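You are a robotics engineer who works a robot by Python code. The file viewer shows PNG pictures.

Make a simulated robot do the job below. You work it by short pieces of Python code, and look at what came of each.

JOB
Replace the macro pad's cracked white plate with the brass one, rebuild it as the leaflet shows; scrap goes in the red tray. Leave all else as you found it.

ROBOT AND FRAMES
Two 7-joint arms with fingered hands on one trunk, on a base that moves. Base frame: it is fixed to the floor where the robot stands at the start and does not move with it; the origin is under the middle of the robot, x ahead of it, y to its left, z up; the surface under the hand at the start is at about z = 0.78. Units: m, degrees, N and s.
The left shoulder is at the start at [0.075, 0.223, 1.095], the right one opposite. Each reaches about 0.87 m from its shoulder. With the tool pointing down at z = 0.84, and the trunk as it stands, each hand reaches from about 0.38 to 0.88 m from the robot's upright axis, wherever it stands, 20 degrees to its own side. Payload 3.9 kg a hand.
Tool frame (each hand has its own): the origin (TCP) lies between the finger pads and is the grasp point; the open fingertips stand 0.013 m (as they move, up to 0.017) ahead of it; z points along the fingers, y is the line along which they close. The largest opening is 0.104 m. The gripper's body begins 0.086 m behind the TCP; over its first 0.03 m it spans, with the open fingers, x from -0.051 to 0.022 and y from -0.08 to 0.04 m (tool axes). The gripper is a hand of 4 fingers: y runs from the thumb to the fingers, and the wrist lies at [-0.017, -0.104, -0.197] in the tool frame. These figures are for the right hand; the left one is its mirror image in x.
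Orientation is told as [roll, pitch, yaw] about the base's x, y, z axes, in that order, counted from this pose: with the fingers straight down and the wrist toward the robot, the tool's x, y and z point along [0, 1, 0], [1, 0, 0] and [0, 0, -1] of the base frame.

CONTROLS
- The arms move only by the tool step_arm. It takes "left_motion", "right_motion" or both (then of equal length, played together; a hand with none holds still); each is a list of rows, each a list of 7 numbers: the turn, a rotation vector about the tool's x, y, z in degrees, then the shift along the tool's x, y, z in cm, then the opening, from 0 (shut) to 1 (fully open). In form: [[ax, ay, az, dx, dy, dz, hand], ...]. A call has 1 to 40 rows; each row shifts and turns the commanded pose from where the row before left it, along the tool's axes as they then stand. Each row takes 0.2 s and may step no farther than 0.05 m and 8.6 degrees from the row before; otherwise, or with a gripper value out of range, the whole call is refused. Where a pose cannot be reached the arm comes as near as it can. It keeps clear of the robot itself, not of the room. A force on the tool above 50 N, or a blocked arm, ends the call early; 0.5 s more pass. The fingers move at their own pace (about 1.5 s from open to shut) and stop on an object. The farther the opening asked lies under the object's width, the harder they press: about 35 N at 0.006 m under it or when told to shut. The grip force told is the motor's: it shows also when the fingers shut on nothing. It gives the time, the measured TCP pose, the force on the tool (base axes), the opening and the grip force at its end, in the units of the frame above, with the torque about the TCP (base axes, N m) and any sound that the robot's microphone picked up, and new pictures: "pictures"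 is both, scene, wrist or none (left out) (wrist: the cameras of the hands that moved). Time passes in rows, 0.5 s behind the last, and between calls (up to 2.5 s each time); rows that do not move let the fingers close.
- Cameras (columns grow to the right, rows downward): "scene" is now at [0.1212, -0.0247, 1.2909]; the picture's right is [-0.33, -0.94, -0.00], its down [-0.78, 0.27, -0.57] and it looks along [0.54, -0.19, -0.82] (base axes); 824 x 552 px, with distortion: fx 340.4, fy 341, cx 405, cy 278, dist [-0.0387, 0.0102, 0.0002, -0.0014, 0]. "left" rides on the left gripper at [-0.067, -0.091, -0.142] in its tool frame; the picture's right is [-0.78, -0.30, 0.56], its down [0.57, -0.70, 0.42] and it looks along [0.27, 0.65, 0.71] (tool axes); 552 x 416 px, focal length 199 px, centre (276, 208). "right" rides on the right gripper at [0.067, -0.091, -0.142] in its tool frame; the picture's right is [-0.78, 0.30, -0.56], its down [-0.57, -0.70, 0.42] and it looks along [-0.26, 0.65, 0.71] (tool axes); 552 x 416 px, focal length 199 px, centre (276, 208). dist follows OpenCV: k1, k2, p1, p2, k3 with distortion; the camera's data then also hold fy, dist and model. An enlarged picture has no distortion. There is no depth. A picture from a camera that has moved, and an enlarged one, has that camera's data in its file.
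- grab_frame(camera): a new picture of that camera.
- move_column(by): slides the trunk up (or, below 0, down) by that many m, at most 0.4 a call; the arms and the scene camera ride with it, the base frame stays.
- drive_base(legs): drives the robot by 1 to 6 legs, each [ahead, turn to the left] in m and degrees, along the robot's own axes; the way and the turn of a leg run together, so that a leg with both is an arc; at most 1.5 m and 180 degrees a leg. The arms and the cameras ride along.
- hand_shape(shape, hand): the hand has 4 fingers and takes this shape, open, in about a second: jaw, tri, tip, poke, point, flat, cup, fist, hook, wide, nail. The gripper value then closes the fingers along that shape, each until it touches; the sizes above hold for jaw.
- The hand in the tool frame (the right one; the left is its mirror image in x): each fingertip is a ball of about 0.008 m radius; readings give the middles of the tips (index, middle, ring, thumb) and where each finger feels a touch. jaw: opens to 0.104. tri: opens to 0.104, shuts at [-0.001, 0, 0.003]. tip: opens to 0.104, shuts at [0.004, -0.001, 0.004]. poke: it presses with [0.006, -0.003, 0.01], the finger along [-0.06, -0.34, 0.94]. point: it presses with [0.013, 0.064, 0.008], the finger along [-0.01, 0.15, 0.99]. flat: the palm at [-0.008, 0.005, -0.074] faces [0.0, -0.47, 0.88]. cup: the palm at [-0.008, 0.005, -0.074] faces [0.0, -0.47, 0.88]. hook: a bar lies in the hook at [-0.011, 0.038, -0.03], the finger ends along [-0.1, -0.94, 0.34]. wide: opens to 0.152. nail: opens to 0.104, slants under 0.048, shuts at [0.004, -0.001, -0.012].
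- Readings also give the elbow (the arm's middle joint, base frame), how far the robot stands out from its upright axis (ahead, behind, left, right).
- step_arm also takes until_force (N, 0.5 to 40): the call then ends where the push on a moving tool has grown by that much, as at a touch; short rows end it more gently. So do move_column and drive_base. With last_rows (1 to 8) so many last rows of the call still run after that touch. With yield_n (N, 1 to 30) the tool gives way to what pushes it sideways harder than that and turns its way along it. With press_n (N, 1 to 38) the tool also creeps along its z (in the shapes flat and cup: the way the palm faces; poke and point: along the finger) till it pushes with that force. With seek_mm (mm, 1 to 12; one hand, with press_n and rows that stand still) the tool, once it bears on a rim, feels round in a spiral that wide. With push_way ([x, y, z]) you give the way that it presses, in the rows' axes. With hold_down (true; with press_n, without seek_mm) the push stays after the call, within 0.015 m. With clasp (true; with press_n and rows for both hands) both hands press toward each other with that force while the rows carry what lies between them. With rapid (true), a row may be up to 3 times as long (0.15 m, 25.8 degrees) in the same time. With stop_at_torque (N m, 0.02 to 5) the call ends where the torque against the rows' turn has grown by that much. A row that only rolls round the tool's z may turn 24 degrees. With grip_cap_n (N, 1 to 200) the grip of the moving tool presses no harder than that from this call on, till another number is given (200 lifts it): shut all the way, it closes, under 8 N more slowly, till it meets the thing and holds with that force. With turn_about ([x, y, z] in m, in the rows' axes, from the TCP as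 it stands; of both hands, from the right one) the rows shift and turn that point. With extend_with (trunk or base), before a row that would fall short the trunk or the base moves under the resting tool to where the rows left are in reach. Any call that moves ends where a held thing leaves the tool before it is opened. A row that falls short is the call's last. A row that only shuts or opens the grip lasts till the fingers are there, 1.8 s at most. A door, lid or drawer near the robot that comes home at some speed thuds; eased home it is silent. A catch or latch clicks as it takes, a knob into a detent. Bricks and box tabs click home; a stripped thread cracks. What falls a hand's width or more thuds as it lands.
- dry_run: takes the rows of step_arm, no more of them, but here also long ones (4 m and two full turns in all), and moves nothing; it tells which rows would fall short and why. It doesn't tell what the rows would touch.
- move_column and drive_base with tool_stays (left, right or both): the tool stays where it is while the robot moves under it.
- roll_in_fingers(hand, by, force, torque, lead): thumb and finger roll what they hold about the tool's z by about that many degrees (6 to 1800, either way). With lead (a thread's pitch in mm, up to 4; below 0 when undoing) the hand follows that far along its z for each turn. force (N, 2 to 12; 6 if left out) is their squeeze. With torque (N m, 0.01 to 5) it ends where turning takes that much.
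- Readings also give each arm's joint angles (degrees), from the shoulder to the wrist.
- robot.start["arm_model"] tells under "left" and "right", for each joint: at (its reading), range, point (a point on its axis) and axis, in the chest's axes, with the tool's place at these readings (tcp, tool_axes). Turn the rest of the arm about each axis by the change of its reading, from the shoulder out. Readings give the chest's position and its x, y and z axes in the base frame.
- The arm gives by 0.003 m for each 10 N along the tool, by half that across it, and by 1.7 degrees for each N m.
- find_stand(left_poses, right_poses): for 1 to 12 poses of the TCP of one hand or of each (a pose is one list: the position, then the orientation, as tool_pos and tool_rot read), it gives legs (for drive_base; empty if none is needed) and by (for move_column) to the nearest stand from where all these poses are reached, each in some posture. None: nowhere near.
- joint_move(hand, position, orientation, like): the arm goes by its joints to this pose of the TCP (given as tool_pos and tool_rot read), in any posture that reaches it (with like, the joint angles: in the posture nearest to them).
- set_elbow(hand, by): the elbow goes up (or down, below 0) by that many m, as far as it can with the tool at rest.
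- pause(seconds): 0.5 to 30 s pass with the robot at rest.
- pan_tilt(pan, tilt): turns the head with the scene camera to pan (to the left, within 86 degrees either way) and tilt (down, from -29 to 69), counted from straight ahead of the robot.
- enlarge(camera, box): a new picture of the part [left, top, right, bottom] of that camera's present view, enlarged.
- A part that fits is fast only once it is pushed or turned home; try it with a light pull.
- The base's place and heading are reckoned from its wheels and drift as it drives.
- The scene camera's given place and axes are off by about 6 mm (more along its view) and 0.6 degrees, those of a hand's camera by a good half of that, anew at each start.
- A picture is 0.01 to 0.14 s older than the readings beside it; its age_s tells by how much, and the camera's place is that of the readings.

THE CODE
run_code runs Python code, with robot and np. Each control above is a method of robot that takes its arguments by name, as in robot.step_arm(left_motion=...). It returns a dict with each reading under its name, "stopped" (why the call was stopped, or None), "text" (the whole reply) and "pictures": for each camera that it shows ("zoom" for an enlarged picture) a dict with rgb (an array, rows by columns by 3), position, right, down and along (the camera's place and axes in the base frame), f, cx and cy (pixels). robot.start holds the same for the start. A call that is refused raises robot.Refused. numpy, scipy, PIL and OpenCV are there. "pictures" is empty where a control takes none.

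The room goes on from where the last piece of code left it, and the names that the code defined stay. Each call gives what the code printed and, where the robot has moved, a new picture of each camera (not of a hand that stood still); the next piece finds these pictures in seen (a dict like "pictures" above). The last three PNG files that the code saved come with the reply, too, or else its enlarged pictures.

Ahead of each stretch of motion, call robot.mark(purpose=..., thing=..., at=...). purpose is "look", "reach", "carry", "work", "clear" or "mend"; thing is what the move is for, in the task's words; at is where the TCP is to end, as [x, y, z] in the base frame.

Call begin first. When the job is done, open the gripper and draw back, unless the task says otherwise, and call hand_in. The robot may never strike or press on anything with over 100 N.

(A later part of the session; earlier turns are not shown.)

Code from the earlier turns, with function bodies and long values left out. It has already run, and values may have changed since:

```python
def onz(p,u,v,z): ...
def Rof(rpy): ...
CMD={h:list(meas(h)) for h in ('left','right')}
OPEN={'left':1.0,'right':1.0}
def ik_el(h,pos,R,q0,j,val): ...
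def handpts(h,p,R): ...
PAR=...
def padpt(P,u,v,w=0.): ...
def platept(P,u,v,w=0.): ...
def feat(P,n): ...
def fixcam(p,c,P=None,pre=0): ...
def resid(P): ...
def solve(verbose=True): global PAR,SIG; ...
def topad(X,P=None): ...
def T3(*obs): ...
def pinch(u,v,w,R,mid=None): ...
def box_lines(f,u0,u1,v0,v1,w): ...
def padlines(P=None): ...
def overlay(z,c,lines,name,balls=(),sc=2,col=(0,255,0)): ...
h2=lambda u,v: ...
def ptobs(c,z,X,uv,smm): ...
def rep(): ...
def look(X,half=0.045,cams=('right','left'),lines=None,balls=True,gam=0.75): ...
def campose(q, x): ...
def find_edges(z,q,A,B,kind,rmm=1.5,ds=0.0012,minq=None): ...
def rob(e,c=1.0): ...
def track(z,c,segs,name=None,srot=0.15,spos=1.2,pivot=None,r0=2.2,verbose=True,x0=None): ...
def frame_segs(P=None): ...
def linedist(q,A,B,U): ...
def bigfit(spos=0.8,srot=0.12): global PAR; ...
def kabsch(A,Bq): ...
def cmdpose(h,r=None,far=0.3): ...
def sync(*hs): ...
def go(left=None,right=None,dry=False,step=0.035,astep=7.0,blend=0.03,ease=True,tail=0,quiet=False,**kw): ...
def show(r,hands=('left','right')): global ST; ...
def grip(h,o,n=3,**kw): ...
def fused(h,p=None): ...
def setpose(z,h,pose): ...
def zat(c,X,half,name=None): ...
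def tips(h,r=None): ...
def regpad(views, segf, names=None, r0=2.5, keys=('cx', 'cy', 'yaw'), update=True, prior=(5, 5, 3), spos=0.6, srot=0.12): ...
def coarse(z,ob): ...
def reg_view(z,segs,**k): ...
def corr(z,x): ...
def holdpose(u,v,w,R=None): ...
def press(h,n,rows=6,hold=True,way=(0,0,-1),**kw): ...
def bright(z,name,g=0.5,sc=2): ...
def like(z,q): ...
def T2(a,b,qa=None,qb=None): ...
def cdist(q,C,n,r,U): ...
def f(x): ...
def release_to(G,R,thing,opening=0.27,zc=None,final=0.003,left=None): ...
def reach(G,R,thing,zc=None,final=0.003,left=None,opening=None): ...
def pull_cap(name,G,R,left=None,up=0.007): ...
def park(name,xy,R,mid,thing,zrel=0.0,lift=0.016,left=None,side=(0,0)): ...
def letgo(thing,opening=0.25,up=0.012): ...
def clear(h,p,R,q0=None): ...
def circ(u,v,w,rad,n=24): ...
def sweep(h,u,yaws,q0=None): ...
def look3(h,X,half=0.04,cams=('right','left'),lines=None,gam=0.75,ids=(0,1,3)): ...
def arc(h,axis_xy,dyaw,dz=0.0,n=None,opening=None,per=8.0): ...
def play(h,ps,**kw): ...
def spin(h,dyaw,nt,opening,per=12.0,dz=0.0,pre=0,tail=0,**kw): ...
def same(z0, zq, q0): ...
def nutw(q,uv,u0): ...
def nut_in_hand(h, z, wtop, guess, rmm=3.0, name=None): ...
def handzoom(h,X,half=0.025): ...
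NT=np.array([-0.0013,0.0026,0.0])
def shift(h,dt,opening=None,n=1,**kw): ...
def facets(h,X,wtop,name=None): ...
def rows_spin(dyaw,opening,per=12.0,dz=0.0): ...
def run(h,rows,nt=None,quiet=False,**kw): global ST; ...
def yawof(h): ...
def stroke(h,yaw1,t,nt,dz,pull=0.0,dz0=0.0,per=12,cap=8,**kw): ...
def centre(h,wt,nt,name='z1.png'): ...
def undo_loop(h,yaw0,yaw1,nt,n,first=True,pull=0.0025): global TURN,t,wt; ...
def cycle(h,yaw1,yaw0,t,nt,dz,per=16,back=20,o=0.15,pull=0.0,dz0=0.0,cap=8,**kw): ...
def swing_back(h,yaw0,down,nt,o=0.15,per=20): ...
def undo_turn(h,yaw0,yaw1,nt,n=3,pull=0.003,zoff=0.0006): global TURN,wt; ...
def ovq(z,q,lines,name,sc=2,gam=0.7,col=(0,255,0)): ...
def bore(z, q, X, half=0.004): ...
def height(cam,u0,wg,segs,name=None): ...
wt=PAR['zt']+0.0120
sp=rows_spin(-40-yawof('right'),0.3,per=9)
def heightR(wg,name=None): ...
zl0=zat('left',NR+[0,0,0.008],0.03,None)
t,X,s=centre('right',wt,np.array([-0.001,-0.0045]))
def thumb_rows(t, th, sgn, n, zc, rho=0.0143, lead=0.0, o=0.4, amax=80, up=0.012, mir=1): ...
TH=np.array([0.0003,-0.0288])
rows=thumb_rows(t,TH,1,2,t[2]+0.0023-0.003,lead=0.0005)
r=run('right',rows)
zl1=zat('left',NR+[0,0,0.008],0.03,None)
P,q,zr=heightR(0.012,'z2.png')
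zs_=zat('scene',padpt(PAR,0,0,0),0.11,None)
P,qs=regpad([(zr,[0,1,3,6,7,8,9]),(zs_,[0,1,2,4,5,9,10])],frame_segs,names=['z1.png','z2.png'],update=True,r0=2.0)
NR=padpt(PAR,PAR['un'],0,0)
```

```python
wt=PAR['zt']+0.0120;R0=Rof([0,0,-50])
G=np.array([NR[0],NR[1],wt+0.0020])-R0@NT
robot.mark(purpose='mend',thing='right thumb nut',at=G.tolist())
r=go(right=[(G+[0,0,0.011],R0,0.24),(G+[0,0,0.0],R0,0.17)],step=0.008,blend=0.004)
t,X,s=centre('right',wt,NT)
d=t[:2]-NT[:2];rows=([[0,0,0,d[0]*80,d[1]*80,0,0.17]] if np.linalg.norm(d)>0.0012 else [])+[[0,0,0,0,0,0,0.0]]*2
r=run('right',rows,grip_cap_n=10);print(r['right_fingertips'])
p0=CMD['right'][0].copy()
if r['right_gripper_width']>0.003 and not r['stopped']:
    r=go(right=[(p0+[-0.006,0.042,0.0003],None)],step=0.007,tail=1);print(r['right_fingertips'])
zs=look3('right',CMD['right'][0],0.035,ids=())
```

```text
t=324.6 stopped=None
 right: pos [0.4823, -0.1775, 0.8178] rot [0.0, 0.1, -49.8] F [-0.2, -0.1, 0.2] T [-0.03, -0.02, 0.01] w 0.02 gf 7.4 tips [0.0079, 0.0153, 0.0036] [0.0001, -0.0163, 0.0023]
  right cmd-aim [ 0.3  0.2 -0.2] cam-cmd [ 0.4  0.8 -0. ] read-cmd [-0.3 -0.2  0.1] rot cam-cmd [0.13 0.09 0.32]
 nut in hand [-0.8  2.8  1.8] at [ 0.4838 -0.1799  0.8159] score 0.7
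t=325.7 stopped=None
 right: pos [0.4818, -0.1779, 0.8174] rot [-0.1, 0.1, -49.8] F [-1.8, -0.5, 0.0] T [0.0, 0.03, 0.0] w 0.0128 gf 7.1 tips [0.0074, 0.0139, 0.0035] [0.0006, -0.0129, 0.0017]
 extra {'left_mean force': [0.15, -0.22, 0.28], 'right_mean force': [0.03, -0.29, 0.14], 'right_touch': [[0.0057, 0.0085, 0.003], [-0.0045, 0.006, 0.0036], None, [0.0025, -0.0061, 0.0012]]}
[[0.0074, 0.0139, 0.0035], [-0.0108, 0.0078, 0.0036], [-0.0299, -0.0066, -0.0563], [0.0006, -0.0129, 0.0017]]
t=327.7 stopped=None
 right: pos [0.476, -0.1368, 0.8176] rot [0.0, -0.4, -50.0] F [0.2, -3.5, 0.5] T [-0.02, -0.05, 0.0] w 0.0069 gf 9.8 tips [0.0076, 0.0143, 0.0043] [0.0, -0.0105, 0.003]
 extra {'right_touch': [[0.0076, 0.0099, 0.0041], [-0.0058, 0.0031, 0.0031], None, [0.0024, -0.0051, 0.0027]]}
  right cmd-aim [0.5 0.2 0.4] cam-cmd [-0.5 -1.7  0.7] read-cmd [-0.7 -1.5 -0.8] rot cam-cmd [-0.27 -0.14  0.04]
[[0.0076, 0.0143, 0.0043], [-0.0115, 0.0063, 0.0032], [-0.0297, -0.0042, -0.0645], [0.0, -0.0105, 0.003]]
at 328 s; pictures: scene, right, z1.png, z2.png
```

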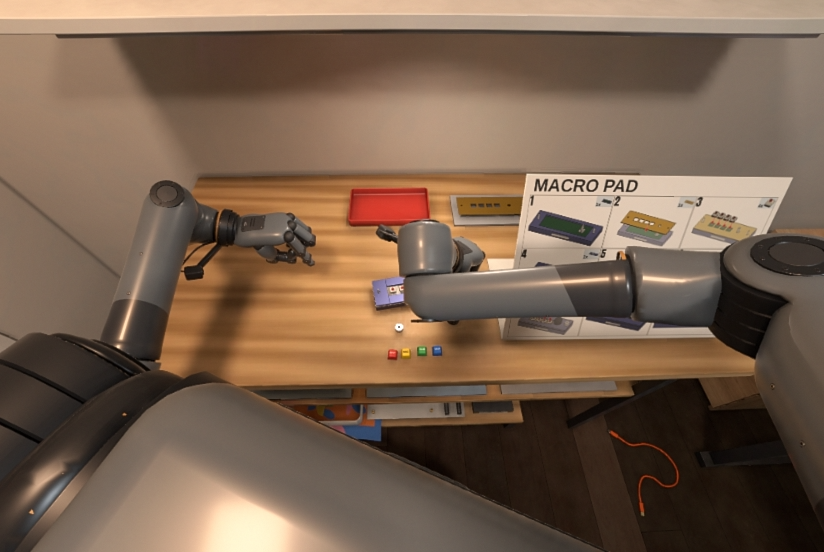

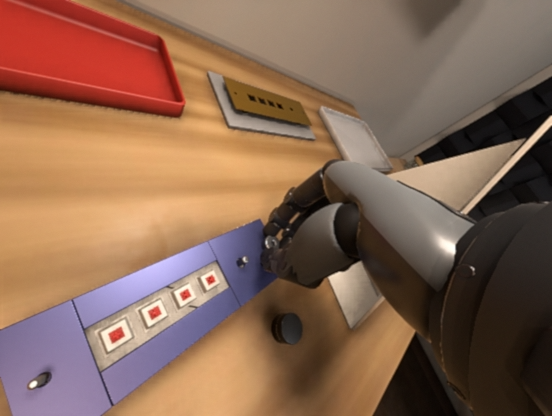

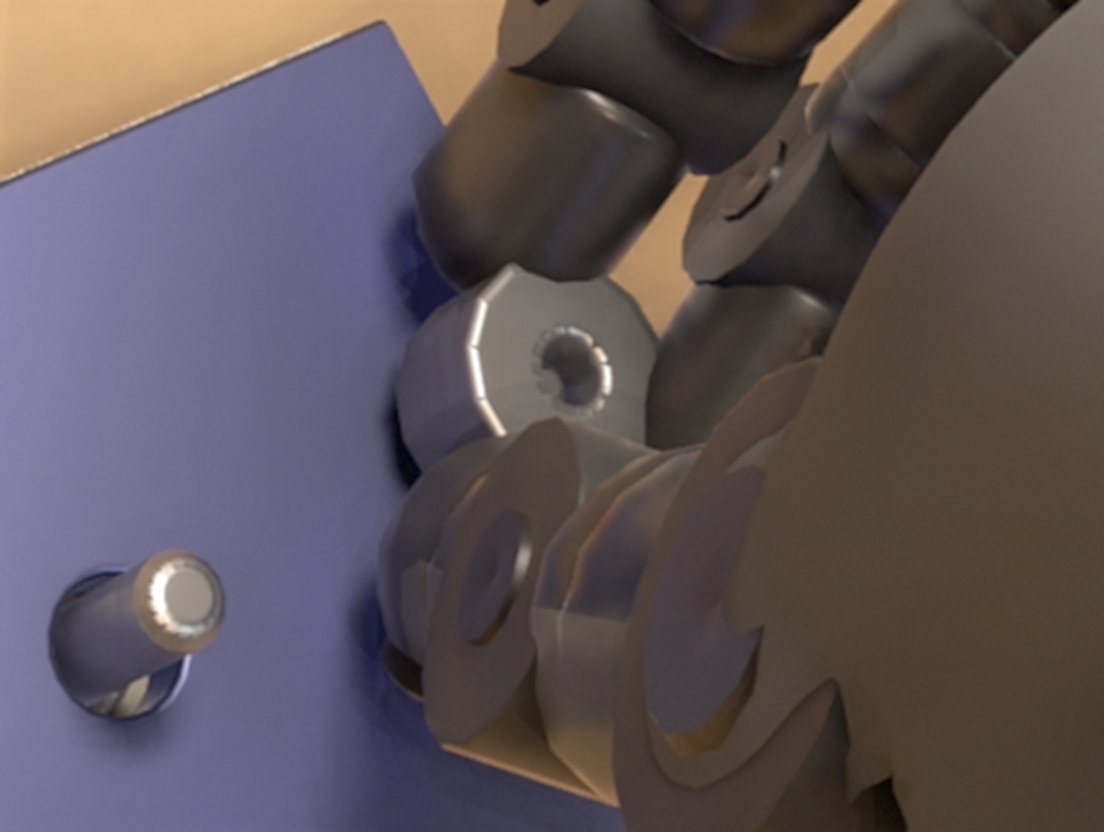

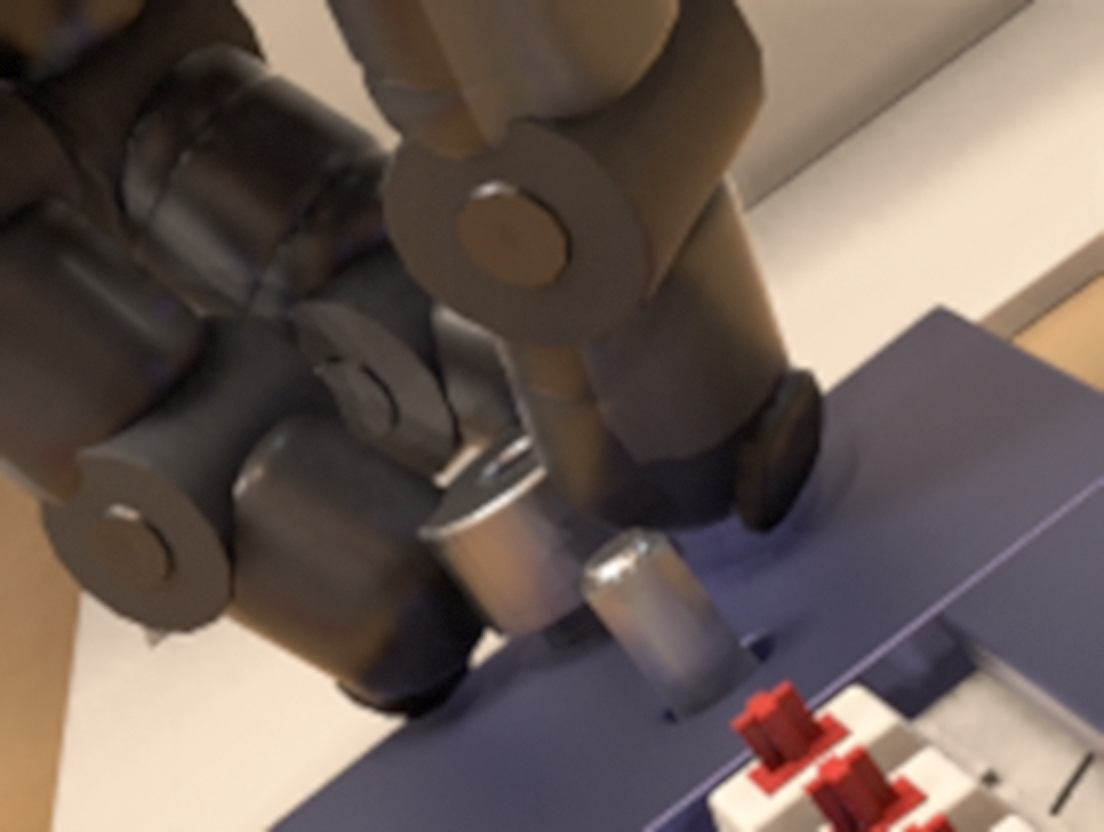

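```python
p,R=fused('right');X=onz(fixcam(zs[0],'right'),571/2,368/2,wt);nt=R.T@(X-p);print(nt*1000,X)
robot.mark(purpose='work',thing='right thumb nut',at=CMD['right'][0].tolist())
back=CMD['right'][1].T@np.array([0,-0.0012,0])
rows=[[0,0,0,back[0]*100,back[1]*100,0,0.0]]+rows_spin(55,0.0,per=9,dz=0.0001)+[[0,0,0,0,0,0,0.0]]*2
r=run('right',rows,nt,quiet=True,grip_cap_n=8)
r=swing_back('right',-58,0,nt,per=12)
t,X,s=centre('right',wt,NT)
TURN=80
for k in range(4):
    r,a=cycle('right',5,-58,t,NT,0.0001,per=11,back=13,dz0=wt+0.0015-CMD['right'][0][2]);TURN+=a;wt+=0.0007*a/360
    t,X,s=centre('right',wt,NT)
    if r['stopped'] or s<0.35: break
zs=look3('right',CMD['right'][0],0.035,ids=())
```

```text
[0.4334 4.7644 2.1966] [ 0.4795 -0.1403  0.8159]
t=330.1 stop=None F=[2.63, -1.79, 0.92] T=[0.02, 0.0, -0.02] w=0.0063 gf=8.0 yaw=5.3 
t=333.0 stop=None F=[-0.7, 0.0, -0.2] T=[-0.04, -0.04, -0.01] w=0.0117 gf=0.1 yaw=-58.0 
 nut in hand [-0.7  4.4  2.4] at [ 0.4785 -0.1405  0.8159] score 0.78
t=337.5 stop=None F=[0.5, -0.3, 1.2] T=[-0.02, -0.02, 0.02] w=0.0152 gf=0.1 yaw=-58.0 
 nut in hand [-1.6  2.7  1.5] at [ 0.4779 -0.1401  0.816 ] score 0.71
t=341.5 stop=None F=[1.0, 0.0, 1.8] T=[0.0, -0.04, 0.01] w=0.0168 gf=0.1 yaw=-58.3 
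 nut in hand [-1.9  3.   1.2] at [ 0.4777 -0.1403  0.8161] score 0.76
t=345.9 stop=None F=[-0.8, 0.9, 0.6] T=[-0.01, 0.01, 0.0] w=0.0145 gf=0.0 yaw=-58.4 
 nut in hand [-1.3  2.1  1.8] at [ 0.4776 -0.14    0.8163] score 0.75
t=350.9 stop=None F=[-1.9, 0.4, 0.7] T=[0.01, -0.01, 0.03] w=0.0133 gf=0.0 yaw=-58.0 
 nut in hand [-2.5  2.8  1.2] at [ 0.4766 -0.1406  0.8164] score 0.76
at 351 s; pictures: scene, right, z1.png, z2.png
```

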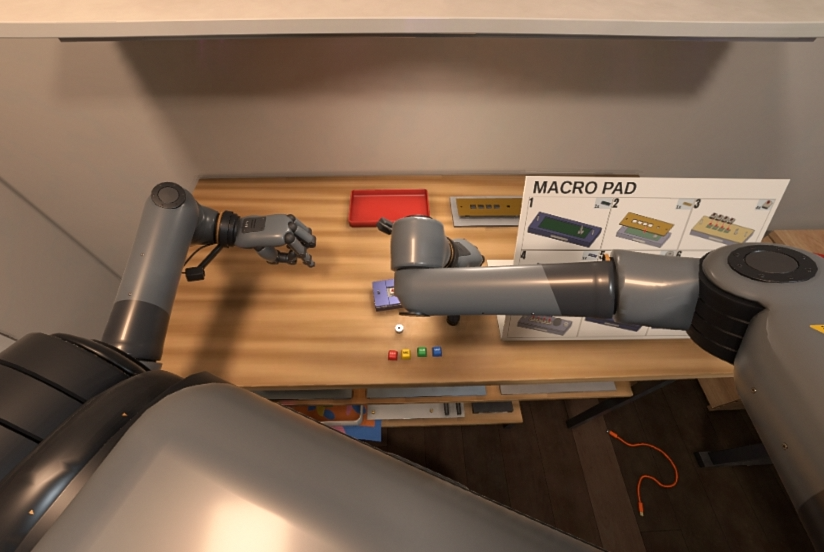

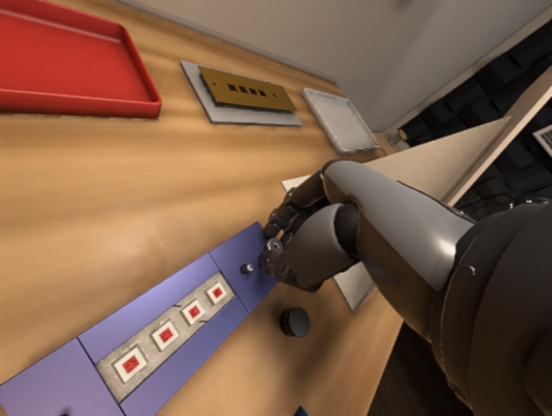

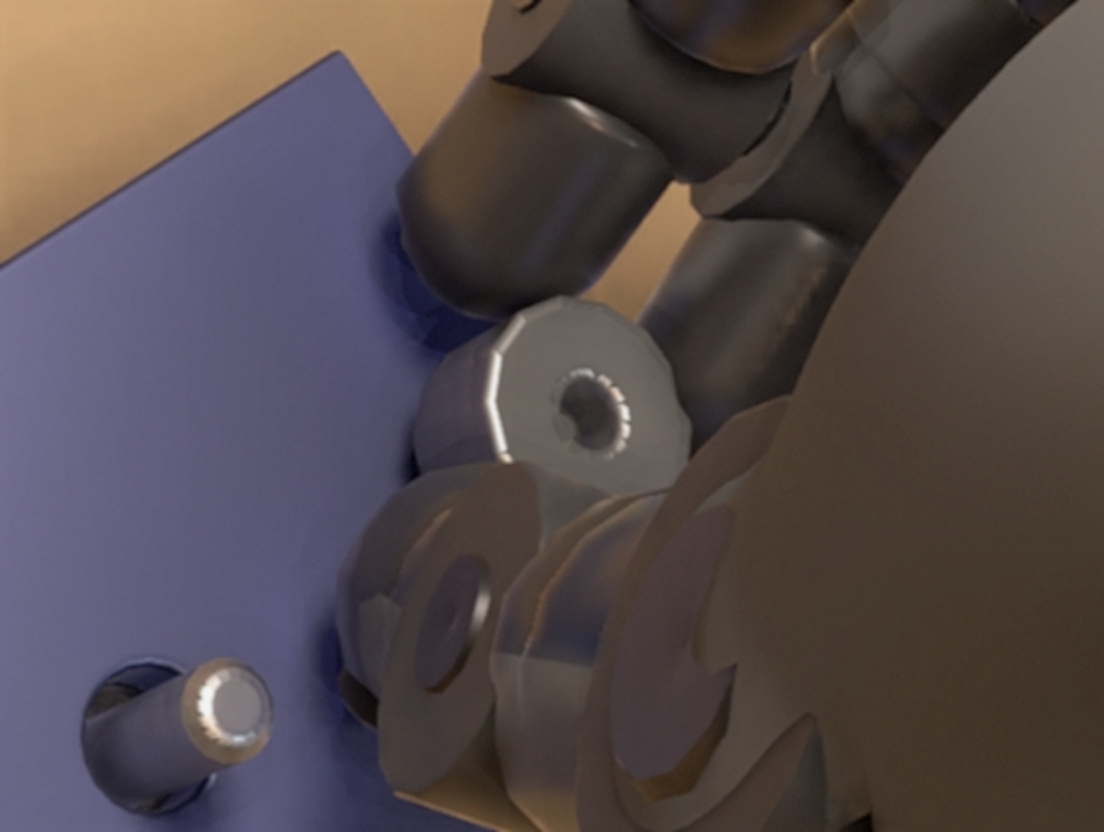

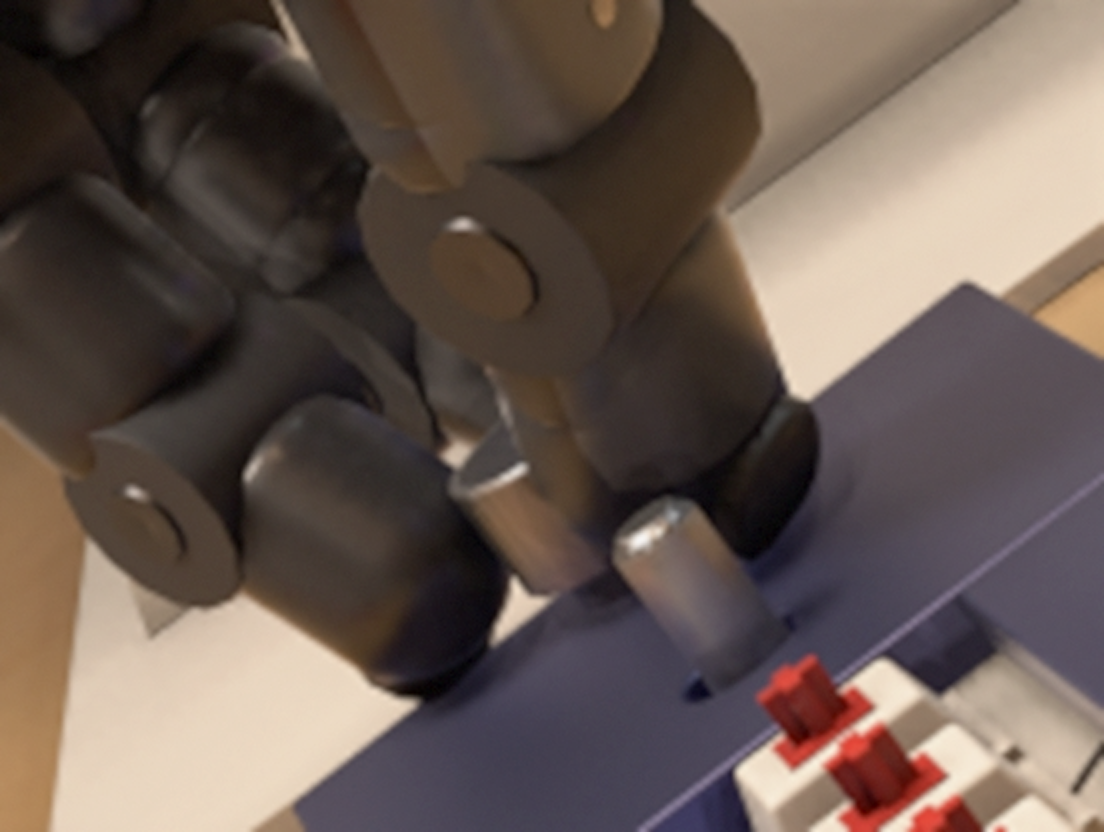

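```python
for k in range(9):
    r,a=cycle('right',10,-62,t,NT,0.00015,per=12,back=15,o=0.17,dz0=wt+0.0015-CMD['right'][0][2]);TURN+=a;wt+=0.0007*a/360
    t,X,s=centre('right',wt,NT)
    if r['stopped'] or s<0.35: break
print(TURN,wt-PAR['zt'])
PAR.update(cx=0.4715,cy=-0.0675,yaw=4.5)
zr=zat('right',padpt(PAR,0.045,0,0),0.07,'z1.png');zl=zat('left',padpt(PAR,0.0,0,0),0.05,'z2.png');zs_=zat('scene',padpt(PAR,0,0,0),0.11,'z3.png')
```

```text
t=355.0 stop=None F=[-0.9, 0.7, -0.3] T=[0.0, 0.03, 0.04] w=0.0194 gf=0.0 yaw=-62.0 
 nut in hand [-2.9  3.1  0.9] at [ 0.4762 -0.141   0.8165] score 0.7
t=360.1 stop=None F=[0.8, 0.3, -0.7] T=[0.02, -0.03, 0.01] w=0.0202 gf=0.1 yaw=-61.9 
 nut in hand [-2.1  2.3  1.3] at [ 0.476  -0.141   0.8167] score 0.7
t=364.8 stop=None F=[0.4, 0.2, -0.3] T=[-0.02, 0.04, 0.0] w=0.0176 gf=0.0 yaw=-61.9 
 nut in hand [-3.7  0.9  1.6] at [ 0.4744 -0.1409  0.8168] score 0.69
t=369.6 stop=None F=[0.6, -0.2, 0.6] T=[-0.03, 0.01, -0.02] w=0.0168 gf=0.0 yaw=-62.0 
 nut in hand [-3.4  2.4  1.1] at [ 0.4724 -0.1413  0.8169] score 0.73
t=374.3 stop=None F=[1.2, -0.2, 0.7] T=[0.0, 0.02, -0.05] w=0.0174 gf=0.1 yaw=-61.9 
 nut in hand [-2.2  1.7  1.1] at [ 0.4714 -0.1406  0.8171] score 0.74
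t=379.2 stop=None F=[0.7, -0.2, -0.3] T=[0.02, -0.01, 0.0] w=0.0175 gf=0.0 yaw=-61.9 
 nut in hand [-1.6  1.9  1.4] at [ 0.4713 -0.1408  0.8172] score 0.73
t=383.9 stop=None F=[-0.2, -0.4, 0.6] T=[0.0, 0.03, 0.01] w=0.0178 gf=0.1 yaw=-62.0 
 nut in hand [-2.3  2.2  1.5] at [ 0.4714 -0.1409  0.8174] score 0.77
t=388.8 stop=None F=[0.4, 0.1, 0.0] T=[0.03, -0.02, -0.02] w=0.016 gf=0.0 yaw=-61.9 
 nut in hand [-1.7  2.9  0.9] at [ 0.4718 -0.1414  0.8175] score 0.78
t=393.3 stop=None F=[-0.1, -0.6, -0.3] T=[0.0, -0.02, 0.04] w=0.0176 gf=0.0 yaw=-62.0 
 nut in hand [-3.   3.3  1.2] at [ 0.4708 -0.1421  0.8176] score 0.8
975.9183647509369 0.013742063487015788
at 393 s; pictures: scene, right, z1.png, z2.png, z3.png
```

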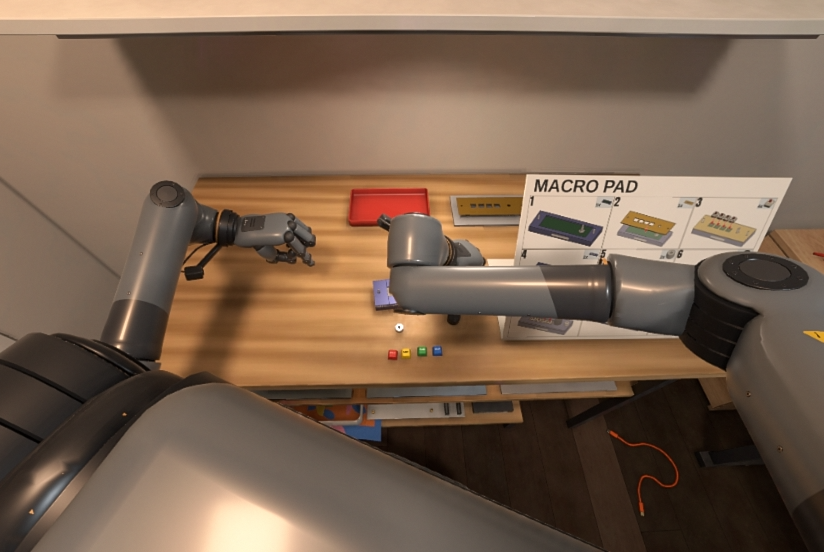

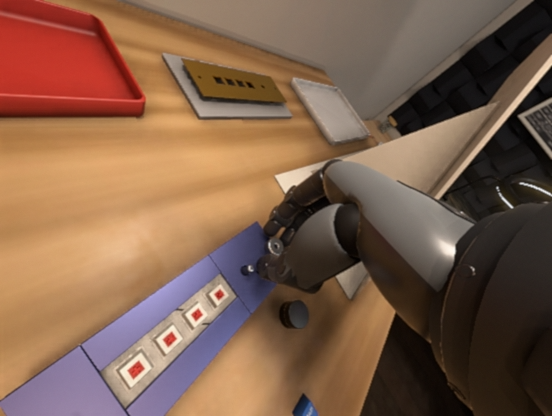

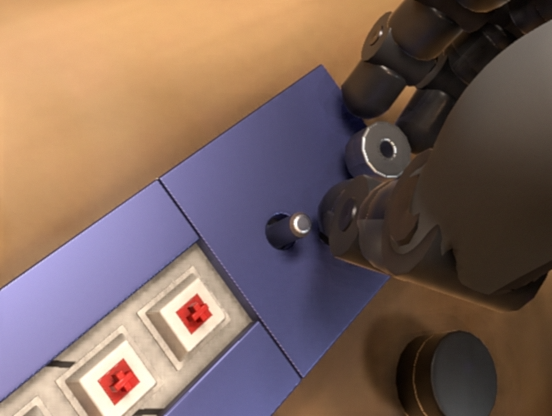

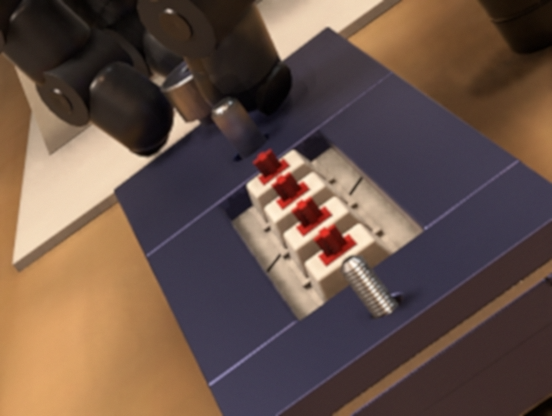

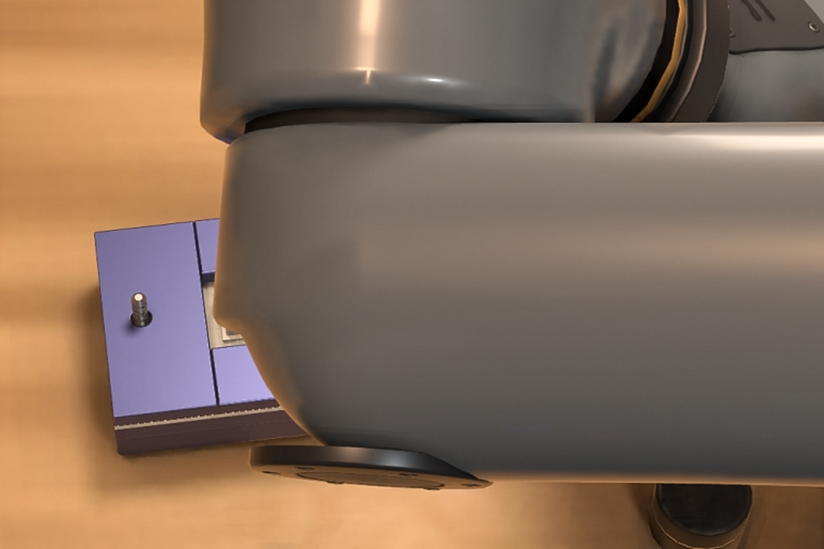

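```python
coarse(zr,dict(BR=(321,64),BRs=(160,180),FRs=(302,378)))
P,qs=regpad([(zr,[0,1,3,6,7,8,9]),(zl,[0,1,3,4,5,6,7]),(zs_,[0,1,2,4,5])],frame_segs,names=None,update=True,r0=2.0)
print(nutw(qs[0],(387.5,148.5),PAR['un']))
for w in (0.0137,):
    z=zat('left',padpt(PAR,PAR['un'],0,0.008),0.022,None);ovq(z,same(zl,z,qs[1]),[circ(PAR['un'],0,w,0.0078),circ(PAR['un'],0,w-0.0093,0.0078)],'z1.png')
    z=zat('right',padpt(PAR,PAR['un'],0,0.008),0.022,None);ovq(z,same(zr,z,qs[0]),[circ(PAR['un'],0,w,0.0078)],'z2.png')
print('stud top',nutw(qs[1],(351,262),-PAR['un']))
```

```text
[466.2739 -68.9307   4.0139]
  right [ 0.99  0.19  0.26 -0.   -0.01  0.12] 0(60):0.20 1(45):0.09 3(13):-0.07 6(14):0.02 7(14):0.00 8(14):-0.07 9(32):-0.14
  left [-0.81  0.06 -0.15 -0.12  0.02 -0.08] 0(128):-0.03 1(99):0.01 3(31):-0.07 4(14):-0.01 5(14):0.03 6(14):0.00 7(14):0.05
  scene [-0.21 -0.25 -0.27  0.    0.06 -0.04] 0(33):-0.15 1(45):0.15 2(44):0.12 4(14):-0.03 5(14):-0.04
 fit {'cx': np.float64(467.48), 'cy': np.float64(-68.68), 'yaw': np.float64(3.9)} change [ 1.21  0.25 -0.12]
[73.1361 -0.4166 14.5164]
stud top [-73.223    0.1915   8.8465]
at 393 s; pictures: z1.png, z2.png
```

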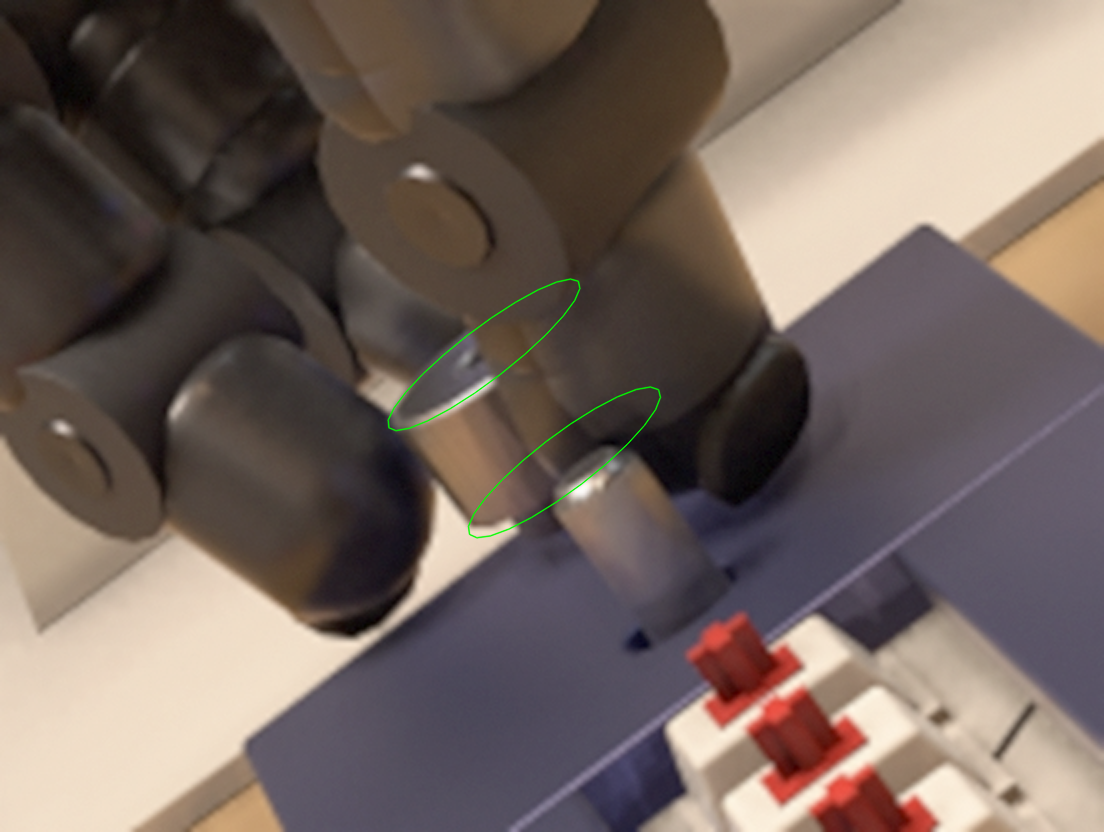

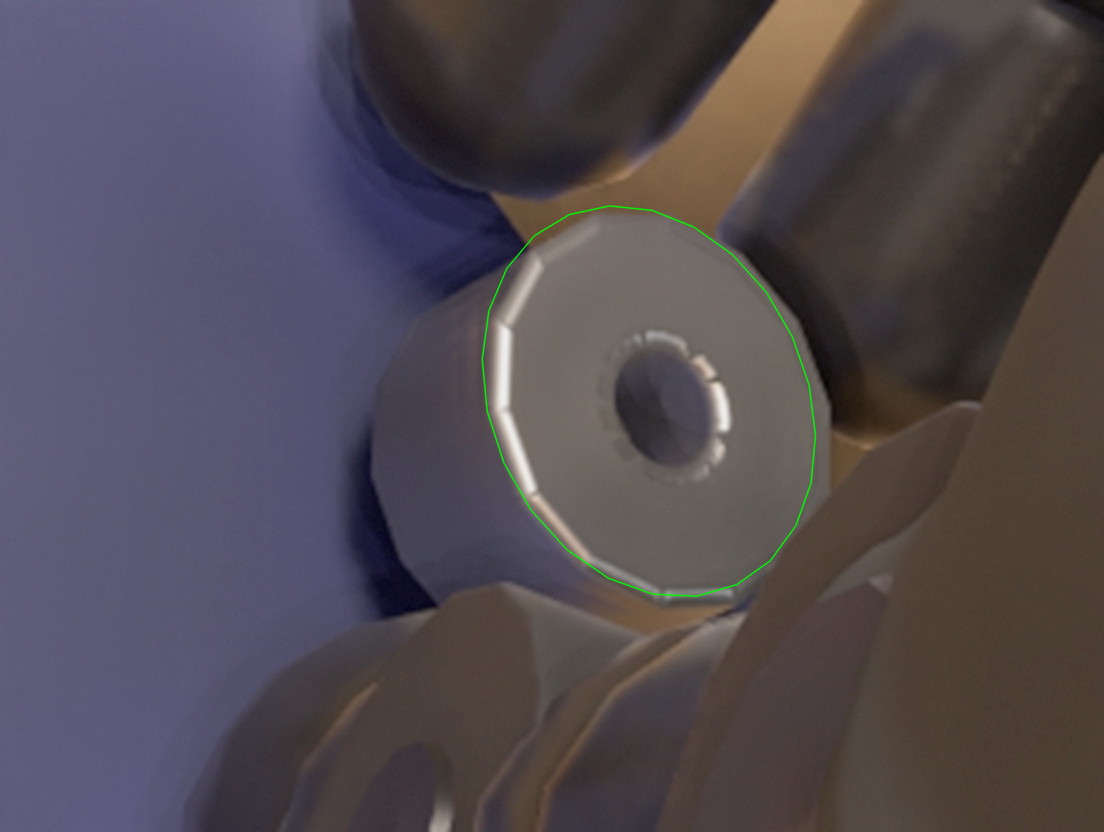

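```python
def cycle(h,yaw1,yaw0,t,nt,dz,per=12,back=15,o=0.17,pull=0.0,dz0=0.0,cap=8,bias=(0,0),hold=False,tol=0.0014,**kw):
    d=np.array([t[0]-nt[0],t[1]-nt[1],0.0]);rows=[]
    if np.linalg.norm(d)>tol or abs(dz0)>0.0008: d*=0.7;rows.append([0,0,0,d[0]*100,d[1]*100,-dz0*100,OPEN[h]])
    rows+=[[0,0,0,0,0,0,0.0]]
    y=yawof(h);sp=rows_spin(yaw1-y,0.0,per,dz)
    b=Rof([0,0,yaw1]).T@np.array([bias[0],bias[1],0])*100
    for q_ in sp[-2:]: q_[3]+=b[0]/2;q_[4]+=b[1]/2
    if pull:
        sp[-1][5]-=pull*50;sp.append([0,0,0,0,0,-pull*50,0.0]);rows+=sp+[[0,0,0,0,0,0,0.0]]*2
    elif hold: rows+=sp+[[0,0,0,0,0,0,0.0]]*2
    else:
        bk=rows_spin(yaw0-yaw1,o,back);bk[0][3]-=b[0];bk[0][4]-=b[1]
        rows+=sp+[[0,0,0,0,0,0,o]]+bk
    return run(h,rows,nt,quiet=True,grip_cap_n=cap,**kw),yaw1-y
wt=PAR['zt']+0.0140
t,X,s=centre('right',wt,NT)
for k in range(7):
    r,a=cycle('right',10,-62,t,NT,0.00015,dz0=wt+0.0012-CMD['right'][0][2],bias=(0.0011,0.0002),pull=0.003 if k==6 else 0);TURN+=a;wt+=0.0007*a/360
    if r['stopped'] or k==6: break
    t,X,s=centre('right',wt,NT)
    if s<0.35: break
zs=look3('right',CMD['right'][0],0.03,ids=())
```

```text
nut in hand [-2.8  3.2  0.9] at [ 0.4709 -0.1419  0.8179] score 0.8
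t=398.1 stop=None F=[-0.4, 0.0, -0.3] T=[0.01, 0.01, 0.01] w=0.0201 gf=0.1 yaw=-61.9 
 nut in hand [-1.   2.5  1.6] at [ 0.4719 -0.1418  0.818 ] score 0.84
t=402.8 stop=None F=[-0.7, -0.5, -0.1] T=[0.03, -0.04, 0.01] w=0.0178 gf=0.0 yaw=-62.2 
 nut in hand [-1.7  1.8  1.4] at [ 0.4706 -0.1414  0.8182] score 0.85
t=407.8 stop=None F=[-0.9, -0.6, 0.1] T=[-0.02, 0.01, 0.0] w=0.0175 gf=0.2 yaw=-62.1 
 nut in hand [-3.6  0.4  1. ] at [ 0.4694 -0.1415  0.8183] score 0.85
t=412.8 stop=None F=[0.3, -0.1, 0.6] T=[0.01, 0.02, 0.0] w=0.0166 gf=0.1 yaw=-62.4 
 nut in hand [-2.   2.2  0.8] at [ 0.4692 -0.1417  0.8185] score 0.89
t=417.2 stop=None F=[0.5, -0.4, 0.5] T=[-0.03, 0.03, 0.0] w=0.0173 gf=0.0 yaw=-61.8 
 nut in hand [-2.4  2.   0.7] at [ 0.469  -0.1419  0.8186] score 0.87
t=422.3 stop=None F=[-0.4, 0.3, -0.2] T=[0.01, 0.01, 0.0] w=0.0157 gf=0.1 yaw=-62.0 
 nut in hand [-1.3  2.1  0.8] at [ 0.4696 -0.1423  0.8187] score 0.87
t=424.8 stop=None F=[0.11, 1.44, -3.28] T=[0.0, 0.02, 0.0] w=0.0046 gf=8.4 yaw=9.8
at 425 s; pictures: scene, right, z1.png, z2.png
```

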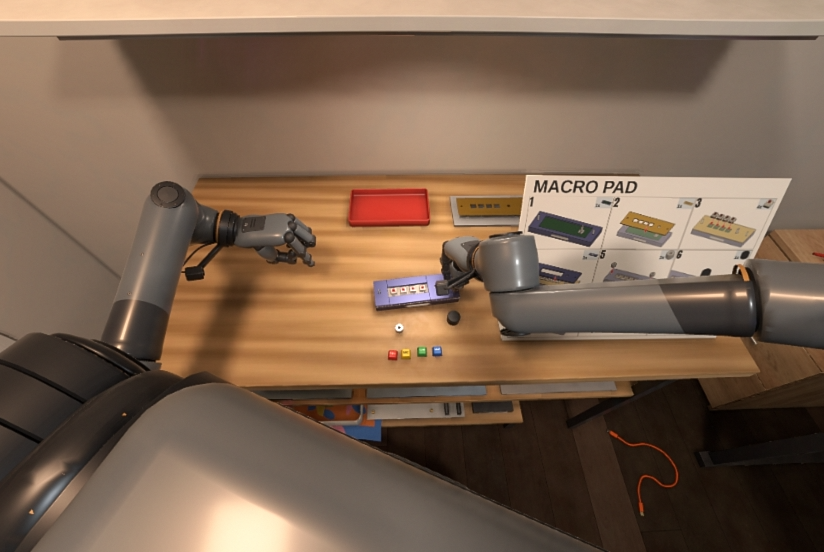

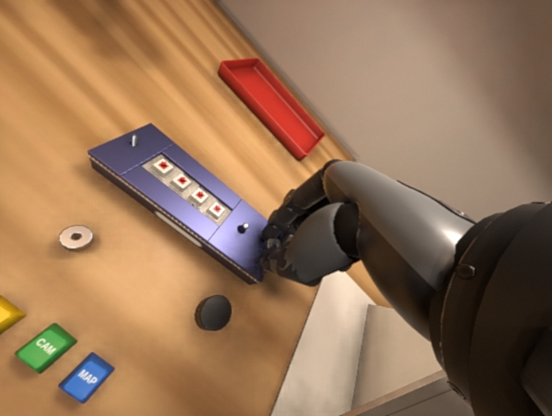

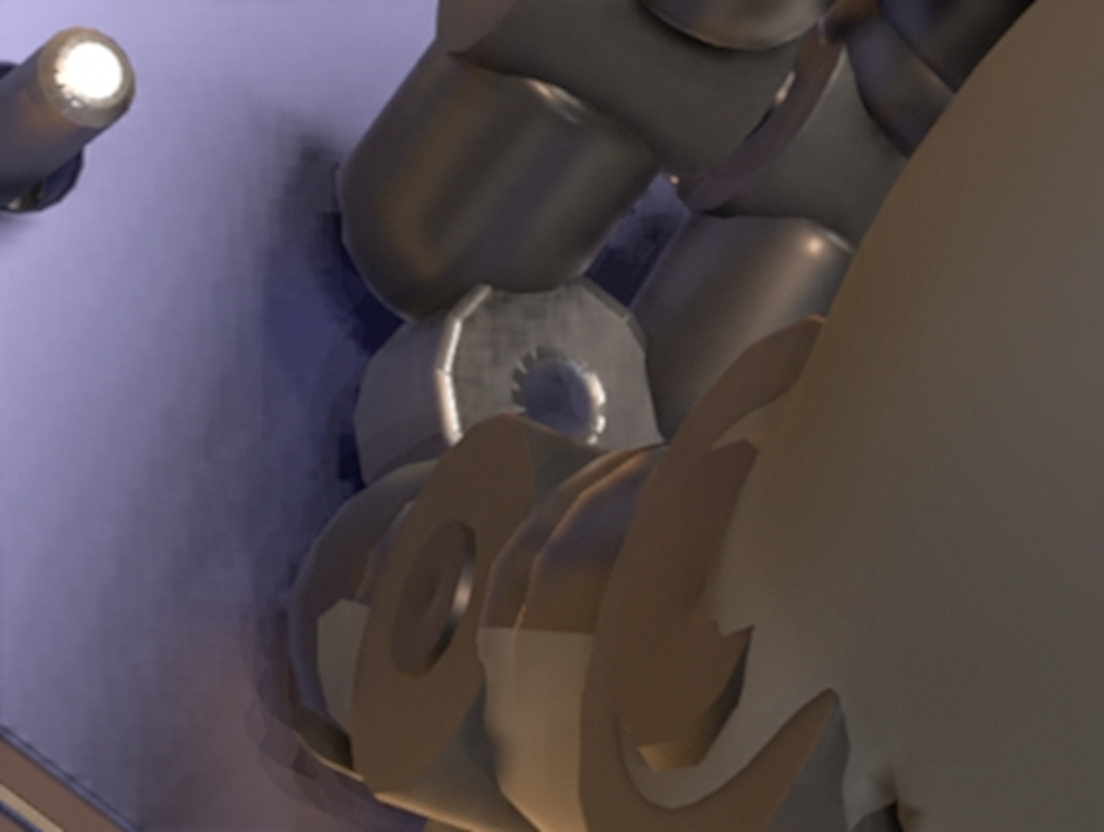

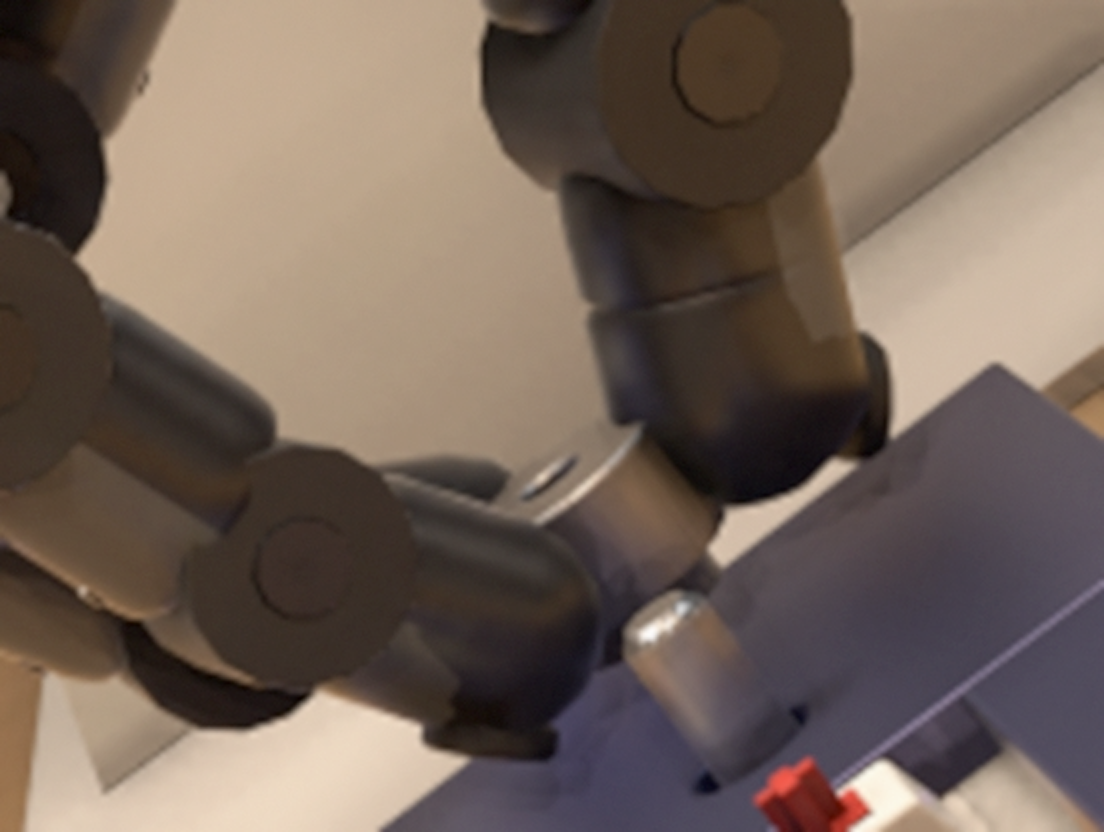

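```python
r=swing_back('right',-62,CMD['right'][0][2]-(wt+0.001),NT,o=0.17,per=15)
t,X,s=centre('right',wt,NT)
r,a=cycle('right',10,-62,t,NT,0.00015,dz0=wt+0.001-CMD['right'][0][2],bias=(0.0011,0.0002));TURN+=a;wt+=0.0007*a/360
t,X,s=centre('right',wt,NT)
zr=zat('right',padpt(PAR,0.045,0,0),0.07,None);zl=zat('left',padpt(PAR,0.0,0,0),0.05,None)
P,qs=regpad([(zr,[0,1,3,6,7,8,9]),(zl,[0,1,3,4,5,6,7])],frame_segs,names=None,update=True,r0=2.5)
z=zat('left',padpt(PAR,PAR['un'],0,0.008),0.022,None);ovq(z,same(zl,z,qs[1]),[circ(PAR['un'],0,0.015,0.0078),circ(PAR['un'],0,0.015-0.0093,0.0078)],'z2.png')
print(TURN)
```

```text
t=427.7 stop=None F=[-0.4, -0.1, 0.3] T=[0.02, -0.02, -0.02] w=0.0166 gf=0.0 yaw=-62.3 
 nut in hand [-1.4  2.3  1.2] at [ 0.4714 -0.1418  0.8189] score 0.87
t=432.3 stop=None F=[-0.9, -0.3, -0.3] T=[0.02, 0.0, 0.02] w=0.0173 gf=0.1 yaw=-62.1 
 nut in hand [-1.5  2.7  1.2] at [ 0.4716 -0.1428  0.819 ] score 0.87
  right [0.15 0.05 0.32 0.01 0.01 0.16] 0(57):0.24 1(46):0.08 3(17):-0.01 6(14):-0.02 7(14):0.02 8(14):-0.07 9(35):-0.16
  left [-0.16 -0.03  0.1  -0.12  0.01 -0.16] 0(124):-0.03 1(102):0.07 3(29):-0.08 4(14):-0.01 5(14):0.01 6(14):0.01 7(14):0.05
 fit {'cx': np.float64(467.93), 'cy': np.float64(-69.92), 'yaw': np.float64(3.48)} change [ 0.45 -1.24 -0.42]
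1551.910326476168
at 432 s; pictures: scene, right, z1.png, z2.png
```

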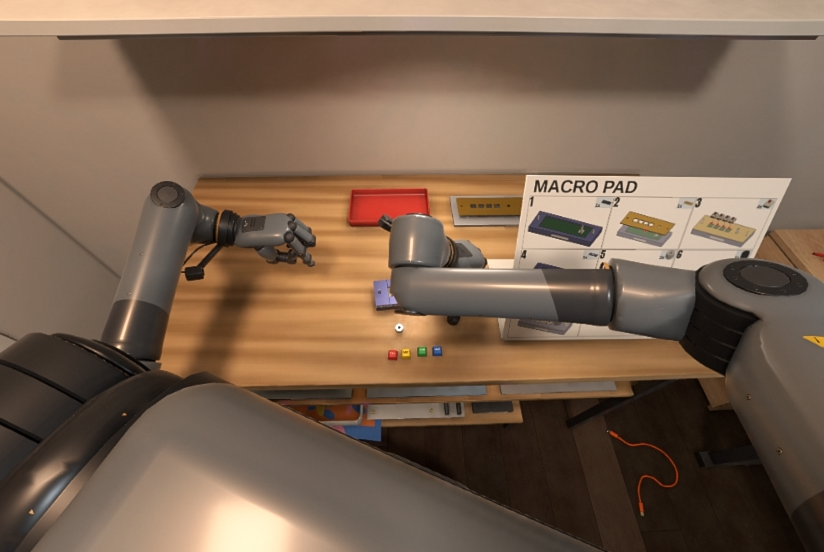

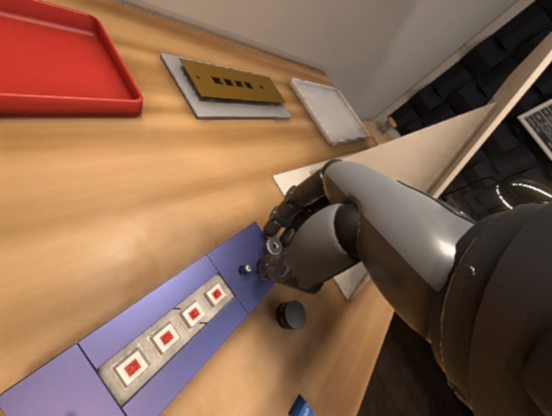

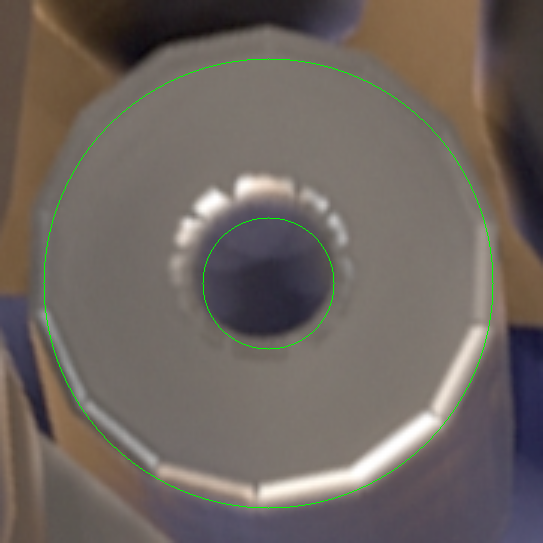

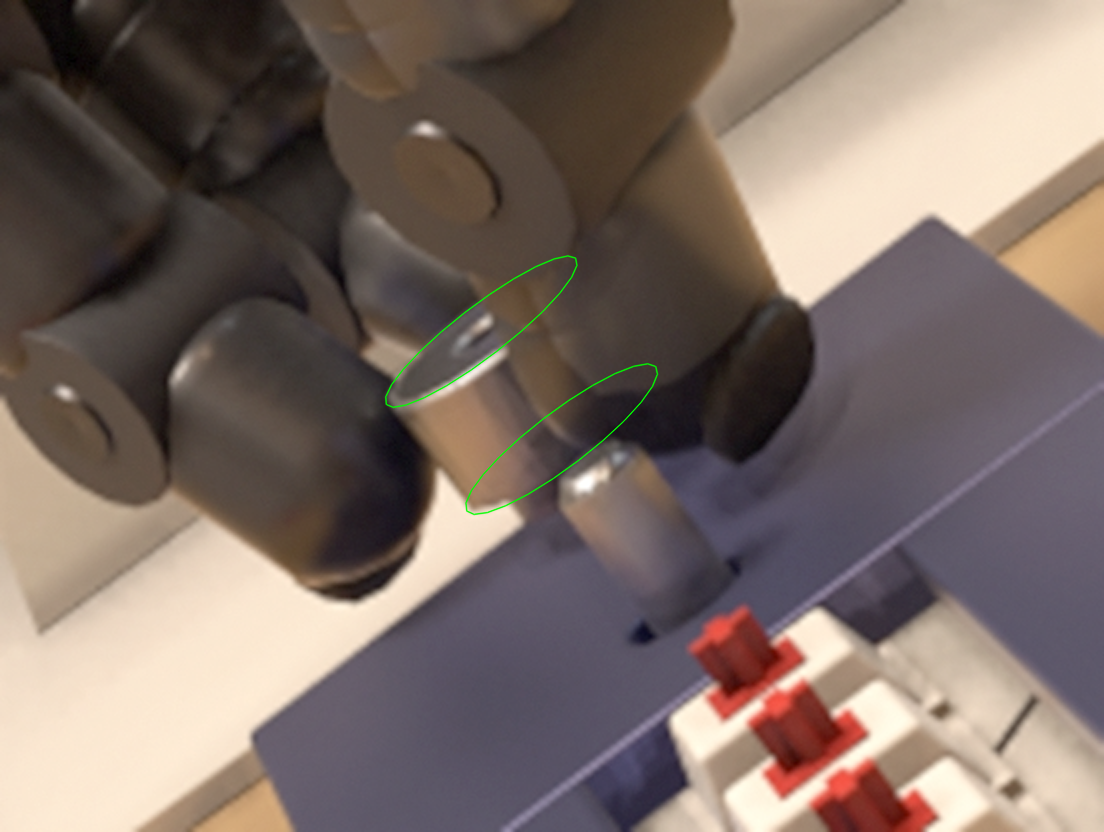

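```python
r,a=cycle('right',10,-62,t,NT,0.0015,per=10,pull=0.002,bias=(0.0008,0.0008),cap=7);TURN+=a;wt+=0.0007*a/360
print(r['right_fingertips'])
zs=look3('right',CMD['right'][0],0.03,ids=())
```

```text
t=435.5 stop=None F=[0.06, 1.01, -0.55] T=[-0.02, -0.01, -0.04] w=0.0073 gf=7.3 yaw=9.8 
[[0.0083, 0.0118, 0.0036], [-0.0111, 0.0109, 0.0043], [-0.0296, -0.0054, -0.0647], [-0.0001, -0.0115, 0.0034]]
at 436 s; pictures: scene, right, z1.png, z2.png
```

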